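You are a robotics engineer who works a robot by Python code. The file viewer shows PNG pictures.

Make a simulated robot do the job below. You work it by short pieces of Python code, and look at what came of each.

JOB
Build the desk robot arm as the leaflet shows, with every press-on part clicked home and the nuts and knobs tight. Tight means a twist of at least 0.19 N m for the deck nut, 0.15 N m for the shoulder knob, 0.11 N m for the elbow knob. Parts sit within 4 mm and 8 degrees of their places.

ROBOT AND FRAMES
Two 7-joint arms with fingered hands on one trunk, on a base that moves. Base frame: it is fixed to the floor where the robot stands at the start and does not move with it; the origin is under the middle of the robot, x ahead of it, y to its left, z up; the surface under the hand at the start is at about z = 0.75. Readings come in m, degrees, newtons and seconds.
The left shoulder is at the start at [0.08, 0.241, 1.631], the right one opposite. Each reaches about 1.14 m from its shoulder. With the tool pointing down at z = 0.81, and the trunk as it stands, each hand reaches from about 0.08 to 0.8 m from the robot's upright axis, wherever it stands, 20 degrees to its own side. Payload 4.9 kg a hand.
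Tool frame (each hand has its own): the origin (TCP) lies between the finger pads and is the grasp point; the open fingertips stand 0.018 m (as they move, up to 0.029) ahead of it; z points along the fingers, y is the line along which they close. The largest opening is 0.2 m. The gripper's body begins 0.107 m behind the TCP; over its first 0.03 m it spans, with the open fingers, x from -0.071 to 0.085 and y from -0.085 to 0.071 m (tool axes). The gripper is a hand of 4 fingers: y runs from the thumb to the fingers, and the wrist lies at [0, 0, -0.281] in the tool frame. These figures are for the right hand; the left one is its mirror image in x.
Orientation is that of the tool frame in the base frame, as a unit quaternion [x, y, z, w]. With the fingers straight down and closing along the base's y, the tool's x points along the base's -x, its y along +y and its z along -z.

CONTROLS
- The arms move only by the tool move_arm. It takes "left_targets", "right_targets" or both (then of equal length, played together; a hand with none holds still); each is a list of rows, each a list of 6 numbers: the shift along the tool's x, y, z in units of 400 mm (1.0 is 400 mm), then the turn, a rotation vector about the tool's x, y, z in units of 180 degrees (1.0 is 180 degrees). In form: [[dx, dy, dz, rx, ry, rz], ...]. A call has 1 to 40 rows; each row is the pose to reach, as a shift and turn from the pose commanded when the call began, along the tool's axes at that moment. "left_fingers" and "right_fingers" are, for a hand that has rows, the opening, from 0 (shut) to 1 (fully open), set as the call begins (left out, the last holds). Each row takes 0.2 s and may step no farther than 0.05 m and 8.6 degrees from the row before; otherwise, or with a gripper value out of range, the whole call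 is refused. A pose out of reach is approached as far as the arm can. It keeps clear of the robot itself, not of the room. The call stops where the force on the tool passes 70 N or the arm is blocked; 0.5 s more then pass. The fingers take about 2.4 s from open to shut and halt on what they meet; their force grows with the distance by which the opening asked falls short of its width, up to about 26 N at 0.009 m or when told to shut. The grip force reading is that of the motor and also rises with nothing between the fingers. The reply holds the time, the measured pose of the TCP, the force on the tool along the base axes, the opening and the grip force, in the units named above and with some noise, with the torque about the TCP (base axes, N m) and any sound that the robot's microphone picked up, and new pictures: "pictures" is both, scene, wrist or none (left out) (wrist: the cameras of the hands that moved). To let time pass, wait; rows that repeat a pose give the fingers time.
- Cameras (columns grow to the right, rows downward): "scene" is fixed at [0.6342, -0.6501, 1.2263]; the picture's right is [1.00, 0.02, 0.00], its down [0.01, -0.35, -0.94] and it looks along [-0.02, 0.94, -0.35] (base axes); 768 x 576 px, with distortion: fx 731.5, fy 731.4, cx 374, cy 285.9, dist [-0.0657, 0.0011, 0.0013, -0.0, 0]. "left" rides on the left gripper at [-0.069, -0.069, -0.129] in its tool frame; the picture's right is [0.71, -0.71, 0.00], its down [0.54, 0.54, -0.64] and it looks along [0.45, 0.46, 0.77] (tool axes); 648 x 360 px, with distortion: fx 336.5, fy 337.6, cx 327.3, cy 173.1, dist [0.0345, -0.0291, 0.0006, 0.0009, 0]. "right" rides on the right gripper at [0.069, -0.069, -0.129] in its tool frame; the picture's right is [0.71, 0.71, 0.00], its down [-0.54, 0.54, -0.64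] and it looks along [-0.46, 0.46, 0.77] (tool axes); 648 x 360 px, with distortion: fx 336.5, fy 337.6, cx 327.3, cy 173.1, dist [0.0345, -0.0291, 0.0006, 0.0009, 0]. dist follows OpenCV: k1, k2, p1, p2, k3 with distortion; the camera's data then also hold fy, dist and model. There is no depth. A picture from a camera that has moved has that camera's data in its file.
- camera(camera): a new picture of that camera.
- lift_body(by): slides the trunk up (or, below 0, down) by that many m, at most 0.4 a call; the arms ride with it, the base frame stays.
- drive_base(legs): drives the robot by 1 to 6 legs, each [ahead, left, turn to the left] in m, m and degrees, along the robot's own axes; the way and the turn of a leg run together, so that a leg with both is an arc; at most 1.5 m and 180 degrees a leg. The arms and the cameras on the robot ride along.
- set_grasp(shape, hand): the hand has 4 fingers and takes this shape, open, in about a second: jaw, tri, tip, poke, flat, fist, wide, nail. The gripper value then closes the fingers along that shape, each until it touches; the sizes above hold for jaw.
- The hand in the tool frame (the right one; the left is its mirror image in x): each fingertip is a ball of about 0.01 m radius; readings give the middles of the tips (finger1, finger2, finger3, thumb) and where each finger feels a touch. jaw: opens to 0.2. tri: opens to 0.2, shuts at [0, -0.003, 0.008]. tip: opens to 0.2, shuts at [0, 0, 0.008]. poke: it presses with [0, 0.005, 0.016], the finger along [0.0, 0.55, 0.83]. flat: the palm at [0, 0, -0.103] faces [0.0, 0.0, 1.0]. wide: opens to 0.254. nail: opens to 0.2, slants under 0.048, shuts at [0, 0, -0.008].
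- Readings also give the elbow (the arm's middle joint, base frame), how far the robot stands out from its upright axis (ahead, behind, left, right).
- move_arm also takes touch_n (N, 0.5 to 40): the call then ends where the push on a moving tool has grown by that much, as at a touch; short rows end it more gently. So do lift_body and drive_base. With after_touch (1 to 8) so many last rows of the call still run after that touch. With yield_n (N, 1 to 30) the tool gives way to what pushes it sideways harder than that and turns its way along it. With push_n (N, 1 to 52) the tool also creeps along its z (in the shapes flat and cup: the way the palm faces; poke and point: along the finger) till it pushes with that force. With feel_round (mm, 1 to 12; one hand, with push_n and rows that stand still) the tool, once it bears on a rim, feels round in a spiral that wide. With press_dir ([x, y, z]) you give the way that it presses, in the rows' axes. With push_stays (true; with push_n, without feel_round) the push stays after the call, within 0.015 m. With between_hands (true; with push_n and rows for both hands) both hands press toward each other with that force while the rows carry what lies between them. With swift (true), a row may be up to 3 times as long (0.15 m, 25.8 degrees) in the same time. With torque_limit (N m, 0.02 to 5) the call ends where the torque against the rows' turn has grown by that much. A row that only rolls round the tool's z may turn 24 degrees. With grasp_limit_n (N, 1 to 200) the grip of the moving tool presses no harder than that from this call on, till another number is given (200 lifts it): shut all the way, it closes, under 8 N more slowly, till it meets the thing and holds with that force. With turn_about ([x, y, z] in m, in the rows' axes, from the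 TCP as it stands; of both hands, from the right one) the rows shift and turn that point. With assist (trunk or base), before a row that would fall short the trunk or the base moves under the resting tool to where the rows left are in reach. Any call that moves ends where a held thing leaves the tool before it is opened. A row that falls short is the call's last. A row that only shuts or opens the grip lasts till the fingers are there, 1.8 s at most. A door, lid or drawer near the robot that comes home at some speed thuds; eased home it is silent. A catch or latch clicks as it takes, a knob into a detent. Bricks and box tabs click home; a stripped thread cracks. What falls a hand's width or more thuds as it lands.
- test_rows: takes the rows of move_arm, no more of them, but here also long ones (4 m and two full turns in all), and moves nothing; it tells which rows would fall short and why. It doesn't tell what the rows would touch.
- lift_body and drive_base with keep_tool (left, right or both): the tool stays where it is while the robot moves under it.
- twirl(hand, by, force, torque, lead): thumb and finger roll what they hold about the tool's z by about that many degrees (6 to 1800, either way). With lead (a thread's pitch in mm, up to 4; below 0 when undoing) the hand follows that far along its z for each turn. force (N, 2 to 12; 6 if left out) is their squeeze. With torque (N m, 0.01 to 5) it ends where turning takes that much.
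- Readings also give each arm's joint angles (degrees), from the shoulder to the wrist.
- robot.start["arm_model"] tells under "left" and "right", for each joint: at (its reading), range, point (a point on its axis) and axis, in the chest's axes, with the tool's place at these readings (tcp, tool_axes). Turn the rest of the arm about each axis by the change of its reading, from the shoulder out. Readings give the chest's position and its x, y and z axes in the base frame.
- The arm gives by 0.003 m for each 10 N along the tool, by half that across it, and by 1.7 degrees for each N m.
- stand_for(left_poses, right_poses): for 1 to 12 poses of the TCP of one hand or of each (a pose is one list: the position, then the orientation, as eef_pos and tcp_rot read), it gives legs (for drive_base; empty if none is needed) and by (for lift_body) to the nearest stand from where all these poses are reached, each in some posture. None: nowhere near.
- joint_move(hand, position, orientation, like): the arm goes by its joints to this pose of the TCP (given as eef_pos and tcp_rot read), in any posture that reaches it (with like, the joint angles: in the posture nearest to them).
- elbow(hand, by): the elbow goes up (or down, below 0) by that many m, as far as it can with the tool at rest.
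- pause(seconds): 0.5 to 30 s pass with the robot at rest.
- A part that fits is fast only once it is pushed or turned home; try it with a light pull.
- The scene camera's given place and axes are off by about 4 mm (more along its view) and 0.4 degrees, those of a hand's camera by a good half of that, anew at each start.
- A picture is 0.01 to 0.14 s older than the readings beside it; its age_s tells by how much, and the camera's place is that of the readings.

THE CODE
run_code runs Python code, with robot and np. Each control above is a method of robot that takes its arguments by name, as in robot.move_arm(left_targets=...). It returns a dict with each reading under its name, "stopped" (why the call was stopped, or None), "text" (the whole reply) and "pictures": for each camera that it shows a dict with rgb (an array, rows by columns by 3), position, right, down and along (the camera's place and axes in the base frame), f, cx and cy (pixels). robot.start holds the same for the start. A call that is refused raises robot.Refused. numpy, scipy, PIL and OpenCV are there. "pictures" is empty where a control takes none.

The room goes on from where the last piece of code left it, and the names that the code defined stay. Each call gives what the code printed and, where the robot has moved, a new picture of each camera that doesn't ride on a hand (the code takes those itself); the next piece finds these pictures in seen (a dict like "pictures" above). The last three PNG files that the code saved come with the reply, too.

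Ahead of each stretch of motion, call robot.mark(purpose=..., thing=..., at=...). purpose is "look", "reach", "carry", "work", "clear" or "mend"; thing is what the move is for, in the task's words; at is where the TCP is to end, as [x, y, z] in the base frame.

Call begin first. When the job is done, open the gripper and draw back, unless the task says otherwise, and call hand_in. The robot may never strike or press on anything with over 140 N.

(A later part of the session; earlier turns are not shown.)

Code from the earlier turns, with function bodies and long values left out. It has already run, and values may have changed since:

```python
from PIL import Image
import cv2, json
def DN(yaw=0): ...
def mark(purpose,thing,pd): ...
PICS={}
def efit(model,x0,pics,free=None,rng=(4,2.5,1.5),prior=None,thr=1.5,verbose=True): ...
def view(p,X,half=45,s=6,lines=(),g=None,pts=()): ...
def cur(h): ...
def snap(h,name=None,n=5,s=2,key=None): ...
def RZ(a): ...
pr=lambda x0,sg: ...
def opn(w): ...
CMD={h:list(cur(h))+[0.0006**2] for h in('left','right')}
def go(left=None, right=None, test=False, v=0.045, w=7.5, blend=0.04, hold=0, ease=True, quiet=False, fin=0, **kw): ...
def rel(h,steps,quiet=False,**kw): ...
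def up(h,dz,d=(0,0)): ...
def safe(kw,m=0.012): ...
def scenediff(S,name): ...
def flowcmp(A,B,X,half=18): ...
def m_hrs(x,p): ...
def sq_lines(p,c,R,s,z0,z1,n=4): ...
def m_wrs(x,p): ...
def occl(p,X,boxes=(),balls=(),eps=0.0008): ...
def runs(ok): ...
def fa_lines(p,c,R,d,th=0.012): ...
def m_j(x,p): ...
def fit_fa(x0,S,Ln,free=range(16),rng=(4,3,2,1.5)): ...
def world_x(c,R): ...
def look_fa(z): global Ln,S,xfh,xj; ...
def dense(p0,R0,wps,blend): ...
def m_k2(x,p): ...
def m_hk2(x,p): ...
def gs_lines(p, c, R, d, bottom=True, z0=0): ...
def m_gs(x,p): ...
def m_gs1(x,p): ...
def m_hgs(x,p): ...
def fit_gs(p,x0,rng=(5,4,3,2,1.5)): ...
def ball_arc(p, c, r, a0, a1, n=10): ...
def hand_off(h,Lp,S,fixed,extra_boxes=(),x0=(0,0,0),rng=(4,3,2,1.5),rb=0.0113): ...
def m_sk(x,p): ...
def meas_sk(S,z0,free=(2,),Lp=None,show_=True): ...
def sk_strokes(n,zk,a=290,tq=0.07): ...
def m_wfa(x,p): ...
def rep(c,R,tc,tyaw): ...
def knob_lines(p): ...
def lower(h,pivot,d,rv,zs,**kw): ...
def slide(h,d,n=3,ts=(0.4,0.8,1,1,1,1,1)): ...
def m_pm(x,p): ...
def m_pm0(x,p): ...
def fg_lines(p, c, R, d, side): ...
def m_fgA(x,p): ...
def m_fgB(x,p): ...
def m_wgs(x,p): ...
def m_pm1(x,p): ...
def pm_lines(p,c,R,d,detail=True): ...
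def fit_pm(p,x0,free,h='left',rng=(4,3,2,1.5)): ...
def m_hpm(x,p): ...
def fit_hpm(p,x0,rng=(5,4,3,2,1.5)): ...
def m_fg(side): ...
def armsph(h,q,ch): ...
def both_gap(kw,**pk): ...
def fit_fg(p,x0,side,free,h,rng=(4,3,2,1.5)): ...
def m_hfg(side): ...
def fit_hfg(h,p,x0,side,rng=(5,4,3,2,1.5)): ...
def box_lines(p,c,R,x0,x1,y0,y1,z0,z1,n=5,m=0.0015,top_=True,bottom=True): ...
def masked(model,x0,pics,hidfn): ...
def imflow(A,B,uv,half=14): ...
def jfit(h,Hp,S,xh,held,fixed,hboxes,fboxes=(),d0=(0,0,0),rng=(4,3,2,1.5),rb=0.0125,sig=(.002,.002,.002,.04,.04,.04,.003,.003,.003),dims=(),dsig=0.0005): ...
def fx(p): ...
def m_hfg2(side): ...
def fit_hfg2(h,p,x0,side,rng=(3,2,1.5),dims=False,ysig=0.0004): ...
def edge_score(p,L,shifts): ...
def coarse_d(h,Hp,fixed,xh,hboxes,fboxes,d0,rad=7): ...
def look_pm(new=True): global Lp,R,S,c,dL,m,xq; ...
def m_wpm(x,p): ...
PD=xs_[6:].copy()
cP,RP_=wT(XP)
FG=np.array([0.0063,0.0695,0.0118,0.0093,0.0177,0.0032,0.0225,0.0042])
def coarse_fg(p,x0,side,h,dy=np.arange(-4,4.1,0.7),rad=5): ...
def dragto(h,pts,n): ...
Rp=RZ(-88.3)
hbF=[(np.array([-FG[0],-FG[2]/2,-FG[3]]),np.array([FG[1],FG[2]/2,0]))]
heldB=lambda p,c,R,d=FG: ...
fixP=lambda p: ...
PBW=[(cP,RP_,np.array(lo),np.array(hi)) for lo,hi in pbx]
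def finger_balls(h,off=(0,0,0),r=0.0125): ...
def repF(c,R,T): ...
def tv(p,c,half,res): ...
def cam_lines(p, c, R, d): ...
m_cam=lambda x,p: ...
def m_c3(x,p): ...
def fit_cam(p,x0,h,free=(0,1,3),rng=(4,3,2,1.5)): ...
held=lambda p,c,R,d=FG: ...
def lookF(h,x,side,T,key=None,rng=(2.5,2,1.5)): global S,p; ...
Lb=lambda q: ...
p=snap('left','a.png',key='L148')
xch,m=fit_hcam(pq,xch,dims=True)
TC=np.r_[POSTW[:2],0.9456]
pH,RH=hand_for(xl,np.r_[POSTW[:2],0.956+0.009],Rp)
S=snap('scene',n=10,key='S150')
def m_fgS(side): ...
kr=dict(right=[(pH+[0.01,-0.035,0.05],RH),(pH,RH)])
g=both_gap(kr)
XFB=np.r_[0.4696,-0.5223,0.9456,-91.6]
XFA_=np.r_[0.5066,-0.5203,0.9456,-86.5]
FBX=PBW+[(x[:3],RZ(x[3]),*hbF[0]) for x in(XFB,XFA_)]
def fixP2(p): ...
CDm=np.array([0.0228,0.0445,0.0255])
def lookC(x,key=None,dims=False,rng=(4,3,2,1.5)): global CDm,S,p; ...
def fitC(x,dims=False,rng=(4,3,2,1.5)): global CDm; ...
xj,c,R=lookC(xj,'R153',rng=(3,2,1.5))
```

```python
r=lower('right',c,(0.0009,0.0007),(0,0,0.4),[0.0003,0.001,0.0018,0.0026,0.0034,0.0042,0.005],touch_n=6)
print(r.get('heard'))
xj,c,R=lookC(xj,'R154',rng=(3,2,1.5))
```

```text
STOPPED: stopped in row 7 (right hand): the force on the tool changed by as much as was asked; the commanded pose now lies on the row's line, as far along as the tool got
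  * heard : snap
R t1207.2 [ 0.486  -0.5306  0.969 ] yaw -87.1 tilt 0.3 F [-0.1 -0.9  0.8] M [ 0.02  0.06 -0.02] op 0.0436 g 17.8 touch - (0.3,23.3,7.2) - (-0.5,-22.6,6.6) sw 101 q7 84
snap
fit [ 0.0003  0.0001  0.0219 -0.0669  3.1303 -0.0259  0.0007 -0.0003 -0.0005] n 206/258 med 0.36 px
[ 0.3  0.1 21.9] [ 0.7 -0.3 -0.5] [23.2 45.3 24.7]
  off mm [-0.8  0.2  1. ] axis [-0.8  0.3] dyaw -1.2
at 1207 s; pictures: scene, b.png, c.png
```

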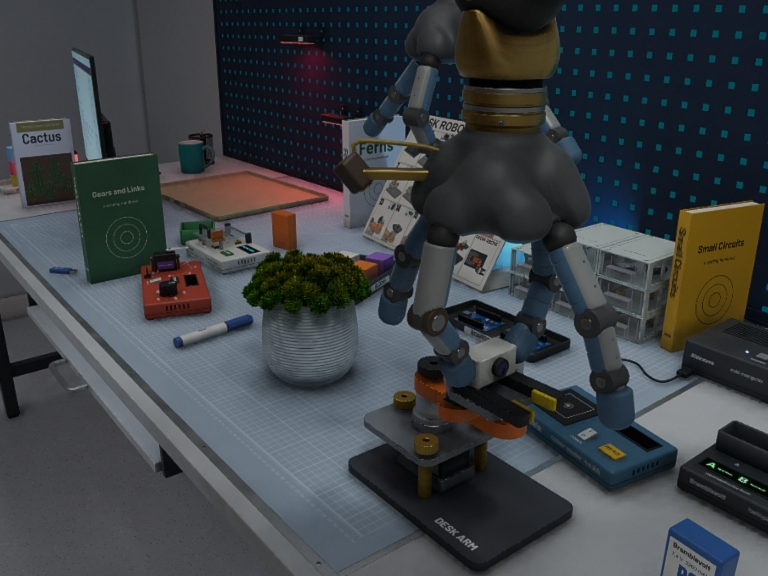

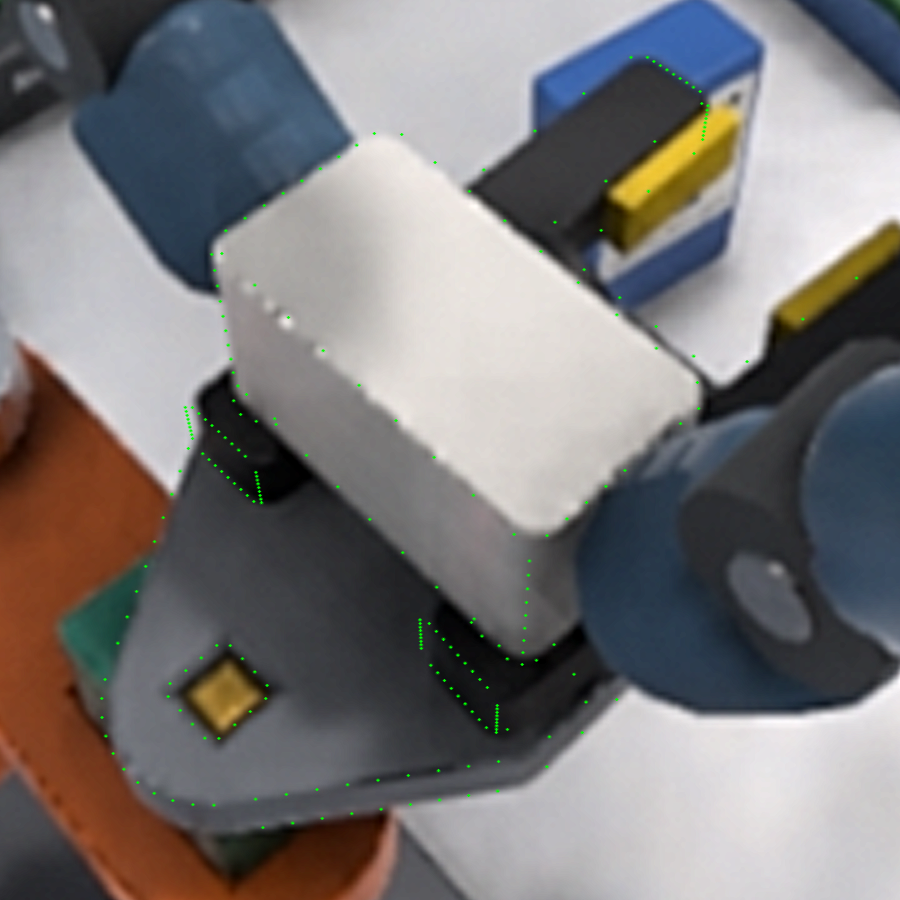

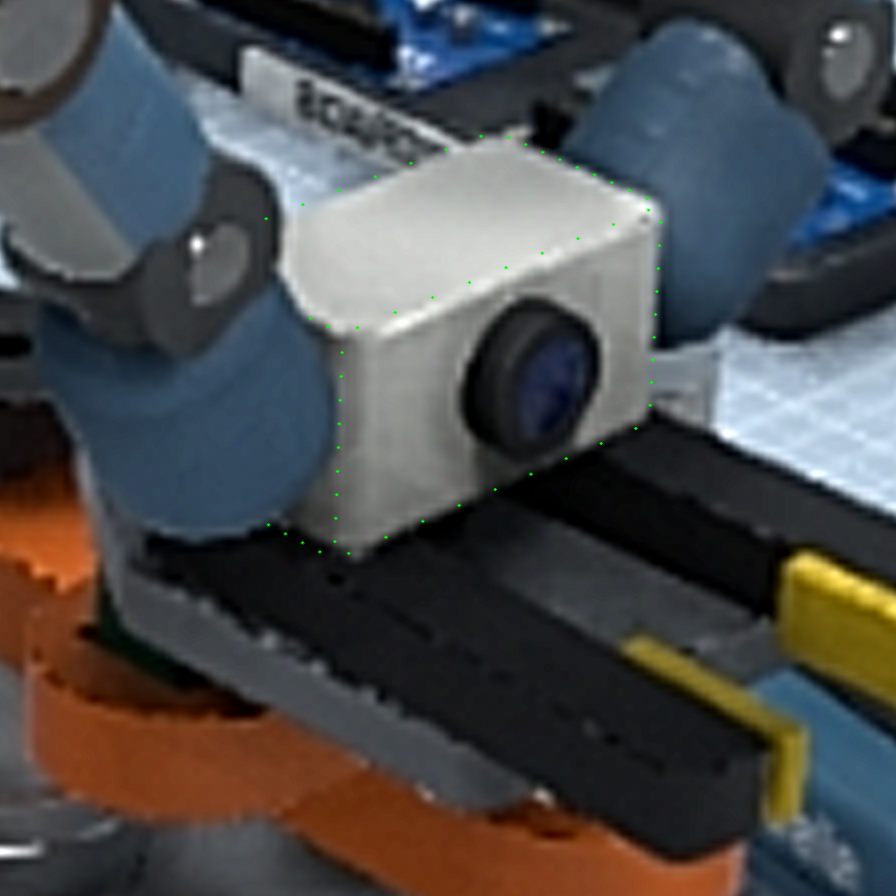

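```python
pe=np.array([0.56,-0.76,1.12]);mark('clear','camera',pe)
r=rel('right',[(0,0,0),(0,0,0),(0,0,0.001),(0,0,0.008),(0,0,0.022)],right_fingers=opn(0.07))
p=snap('right','a.png',key='R155')
kr=dict(right=[up('right',0.04),(pe,DN(-88))]);safe(kr)
r=go(**kr,right_fingers=1.0)
S=snap('scene',n=12,key='S156');Lq=snap('left',n=8,key='L156');Rq=snap('right',n=8,key='R156')
Image.fromarray(view(S,(0.53,-0.48,0.86),half=150,s=3.5,g=1.7)).save('b.png')
scenediff(S,'c.png')
```

```text
R t1209.7 [ 0.4869 -0.5301  0.991 ] yaw -87.0 tilt 0.3 F [ 0.6  0.9 -0.7] M [0.01 0.02 0.01] op 0.0709 g 0.0  sw 101 q7 84
 check right ('plant', 0.25) monitor 0.992 ikerr 0.00 q [ 56  98 -97 122  93 -80  47]
9 every row is in reach
R t1212.7 [ 0.5599 -0.7612  1.1196] yaw -87.9 tilt 0.1 F [ 0.4  0.  -0.1] M [ 0.02  0.01 -0.04] op 0.1994 g 0.0  sw 104 q7 47
   err [[-0.1, -1.2, -0.4]]
at 1213 s; pictures: scene, a.png, b.png, c.png
```

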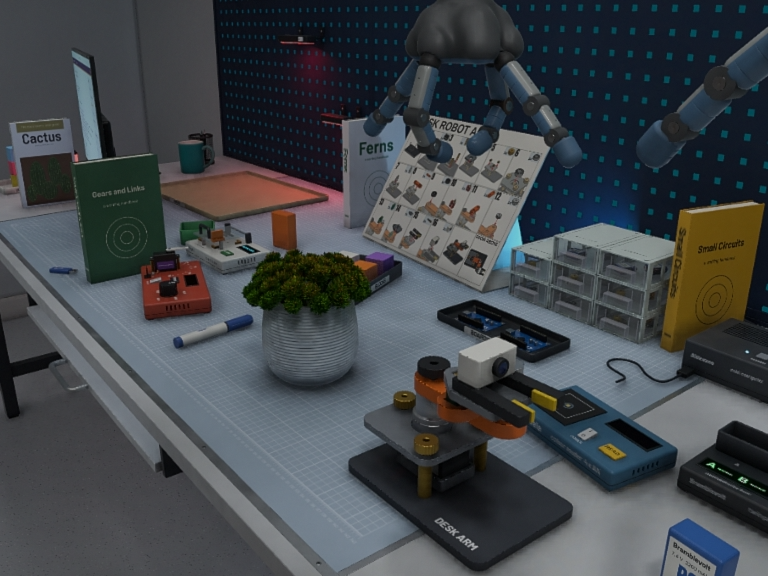

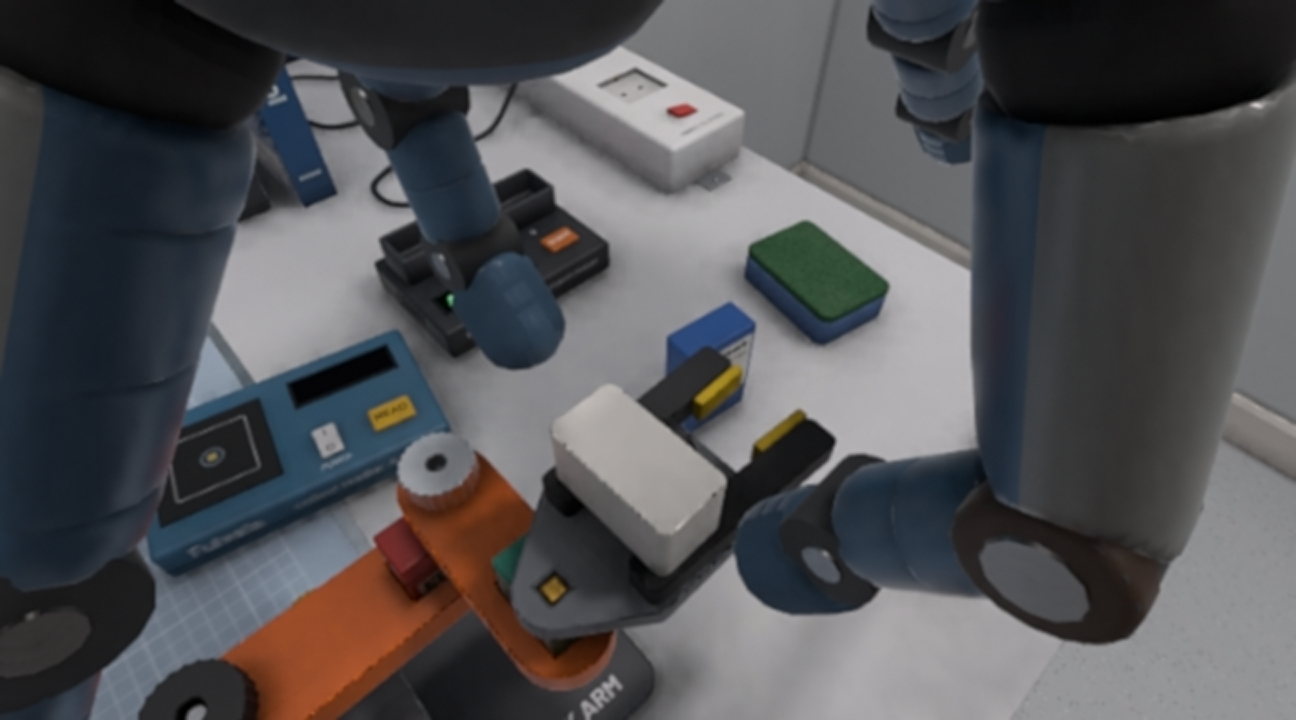

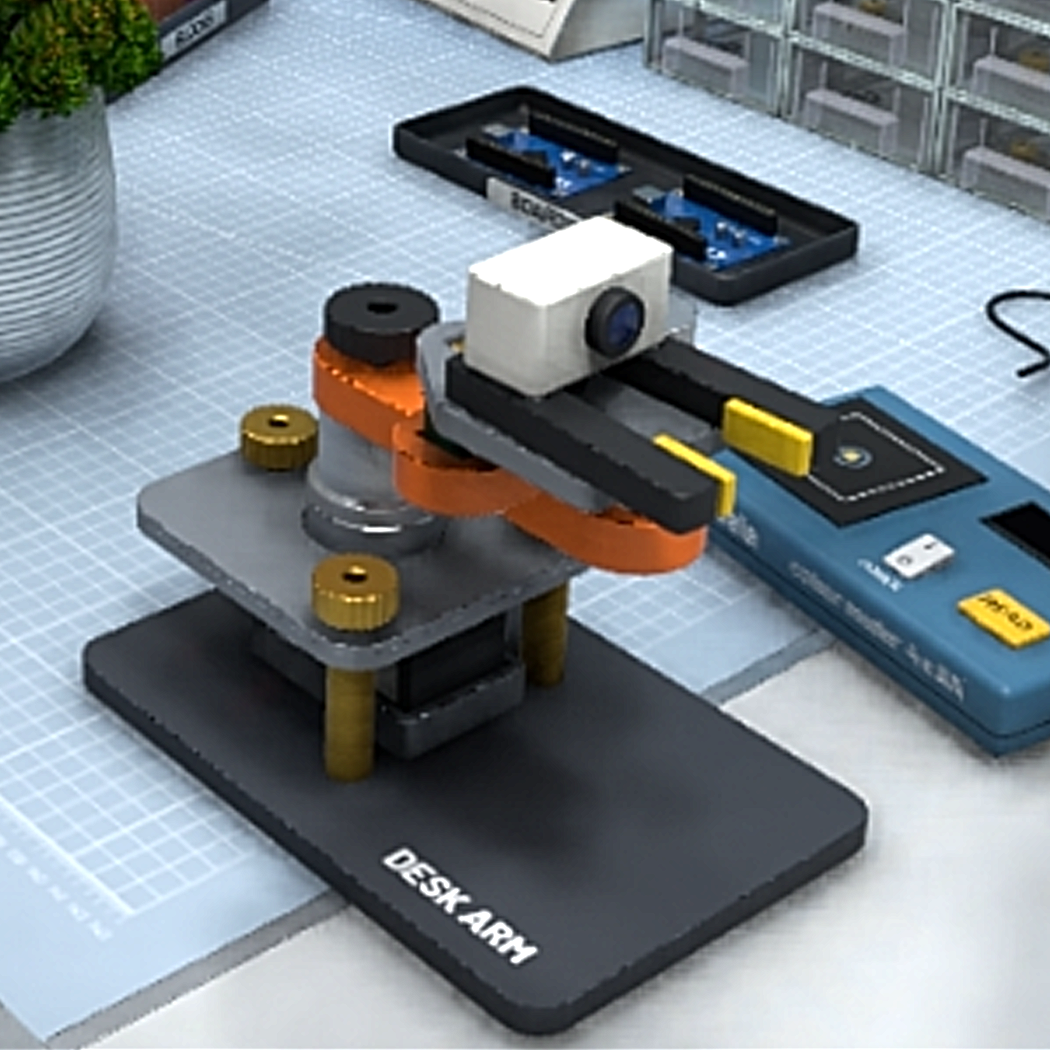

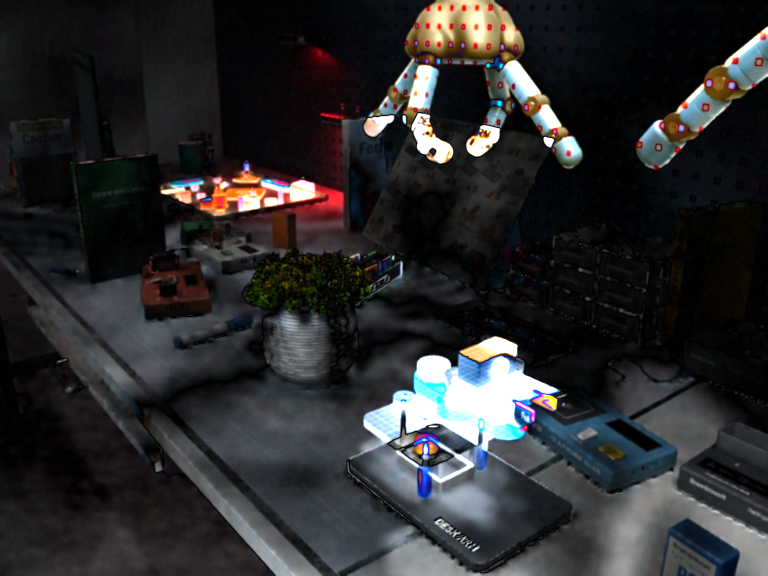

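```python
pe=np.array([0.68,-0.23,1.11]);kl=dict(left=[(pe,CMD['left'][1])]);safe(kl)
mark('clear','desk robot arm',pe);r=go(**kl,v=0.012,left_fingers=1.0,hold=3)
S=snap('scene',n=12,key='S157');Lq=snap('left','a.png',n=8,key='L157');Rq=snap('right','b.png',n=8,key='R157')
m=masked(m_cam,np.r_[TC+[0,0,0.001],-88.3,CDm],[S],lambda p,i,l:occl(p,l,[(TC,Rp,np.array([0,-0.007,0.005]),np.array([0.017,0.007,0.019]))],[]))
x=efit(m,np.r_[TC+[0,0,0.001],-88.3,CDm],[S],free=[0,1,3],rng=(2,1.5));print('camera off',((x[:2]-TC[:2])*1e3).round(1),round(x[3]+88.3,1))
for nm,X in dict(plate=(0.484,-0.546,0.762),nut=(0.512,-0.432,0.825),knob=(0.551,-0.396,0.88),palm=(0.4615,-0.565,0.933),fB=(0.468,-0.59,0.941),fA=(0.505,-0.58,0.941)).items(): print(nm,flowcmp(PICS['S150'],S,X,half=12))
print(r['text'][-200:])
```

```text
check left ('plant', 0.152) monitor 0.552 ikerr 0.00 q [  64  109 -106  126   97  -66  -99]
2 every row is in reach
L t1215.0 [ 0.6794 -0.2292  1.1087] yaw -262.0 tilt 0.3 F [-0.2  0.4  0.3] M [-0.03 -0.    0.  ] op 0.1996 g 0.2  sw 112 q7 -98
   err [[-0.6, 0.8, -1.3]]
fit [  0.4877  -0.531    0.9466 -84.6498   0.0232   0.0453   0.0247] n 68/72 med 0.27 px
camera off [ 0.1 -0.3] 3.7
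plate (array([ 0.27, -0.24], dtype=float32), 0.973)
nut (array([-0.03,  0.03], dtype=float32), 0.995)
knob (array([0.02, 0.02], dtype=float32), 0.999)
palm (array([-0.1,  0.1], dtype=float32), 0.993)
fB (array([-0.06,  0.1 ], dtype=float32), 0.998)
fA (array([0. , 0.1], dtype=float32), 0.998)
ut: [0.692, 0.3, 0.706, 0.666]
chest position: [0.2965, -0.2468, 1.4152]
chest axes: [[0.9254, 0.3789, -0.0041], [-0.3789, 0.9254, -0.0001], [0.0038, 0.0017, 1.0]]
stops so far: 2, the hardest at 85 N
at 1215 s; pictures: scene, a.png, b.png
```

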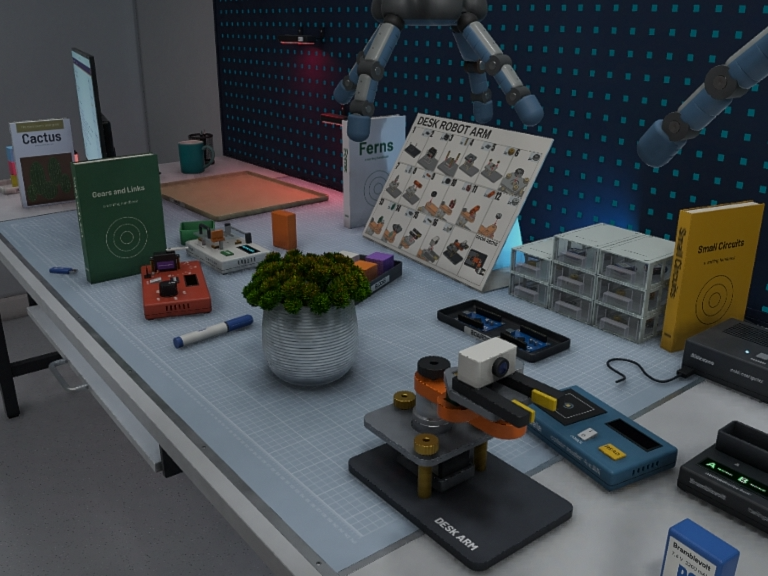

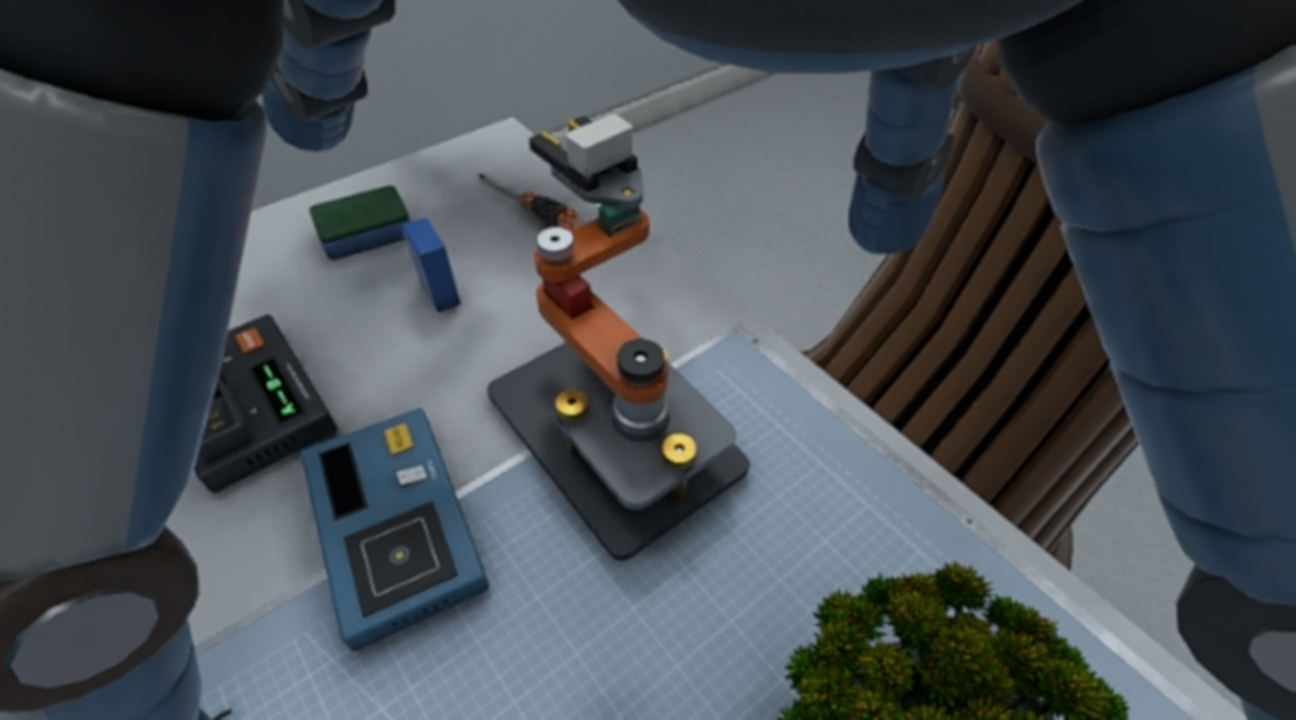

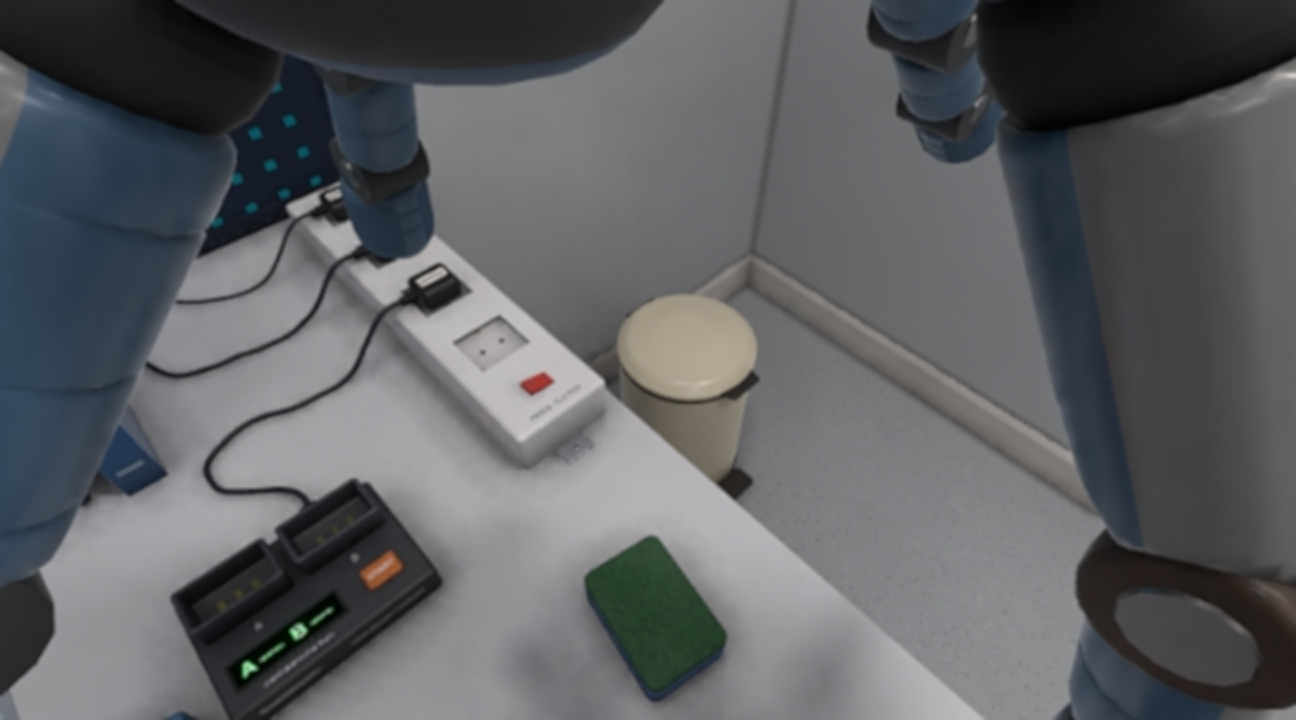

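```python
q=PICS['R155'];x0=np.r_[TC+[0,0,0.001],-88.3,CDm]
m=masked(m_cam,x0,[q],lambda p,i,l:np.zeros(len(l),bool));x=efit(m,x0,[q],free=[0,1,3],rng=(4,3,2,1.5))
print('hand view yaw',x[3])
m2=masked(m_cam,x0,[S],lambda p,i,l:np.zeros(len(l),bool));x2=efit(m2,x0,[S],free=[0,1,3,4,5,6],rng=(2,1.5),prior=pr(x0,[.003]*3+[5]+[.001]*3))
Image.fromarray(np.hstack([view(q,TC+[0,0,0.012],half=70,s=5,lines=m(x,q)),view(S,TC+[0,0,0.012],half=35,s=10,lines=m2(x2,S),g=1.6)])).save('a.png')
```

```text
fit [  0.4876  -0.5302   0.9466 -86.371    0.0232   0.0453   0.0247] n 64/72 med 0.46 px
hand view yaw -86.37095108311475
fit [  0.4879  -0.5307   0.9466 -87.1622   0.0224   0.045    0.0245] n 65/72 med 0.20 px
at 1215 s; pictures: a.png
```

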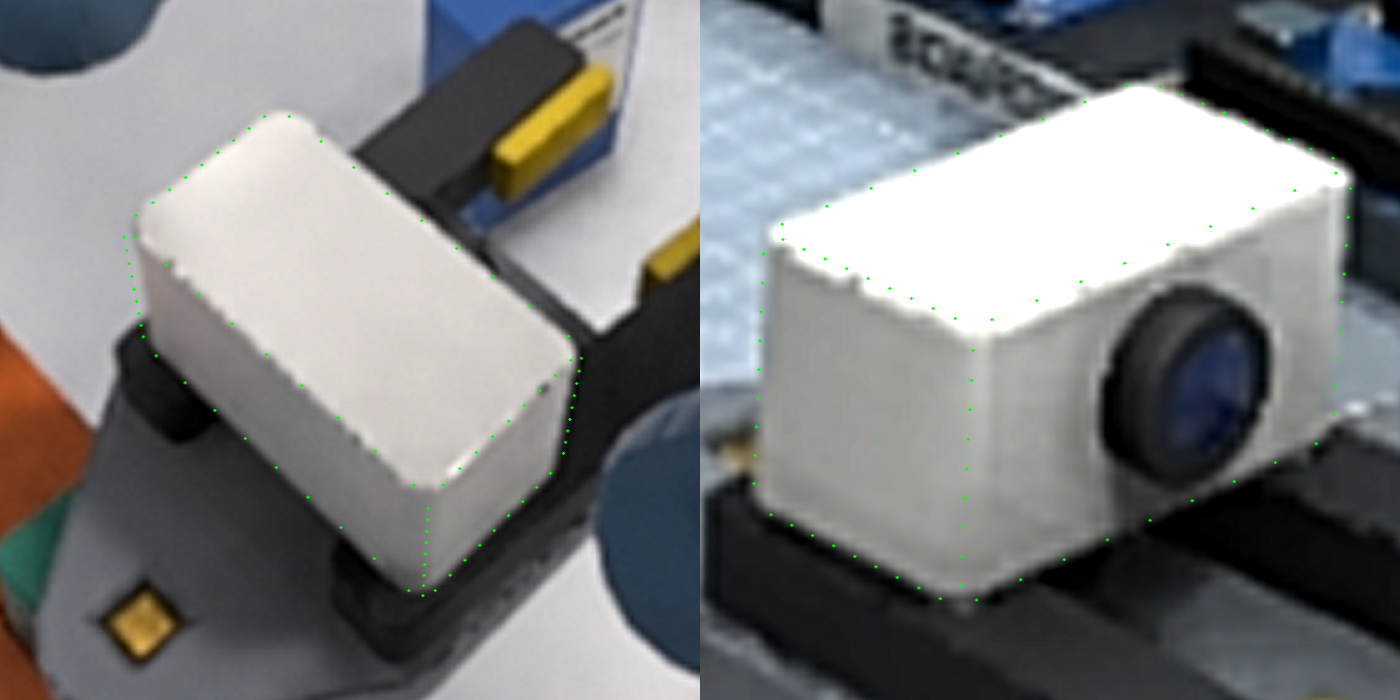

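Request:
hand_in()

```text
Handed in.
```

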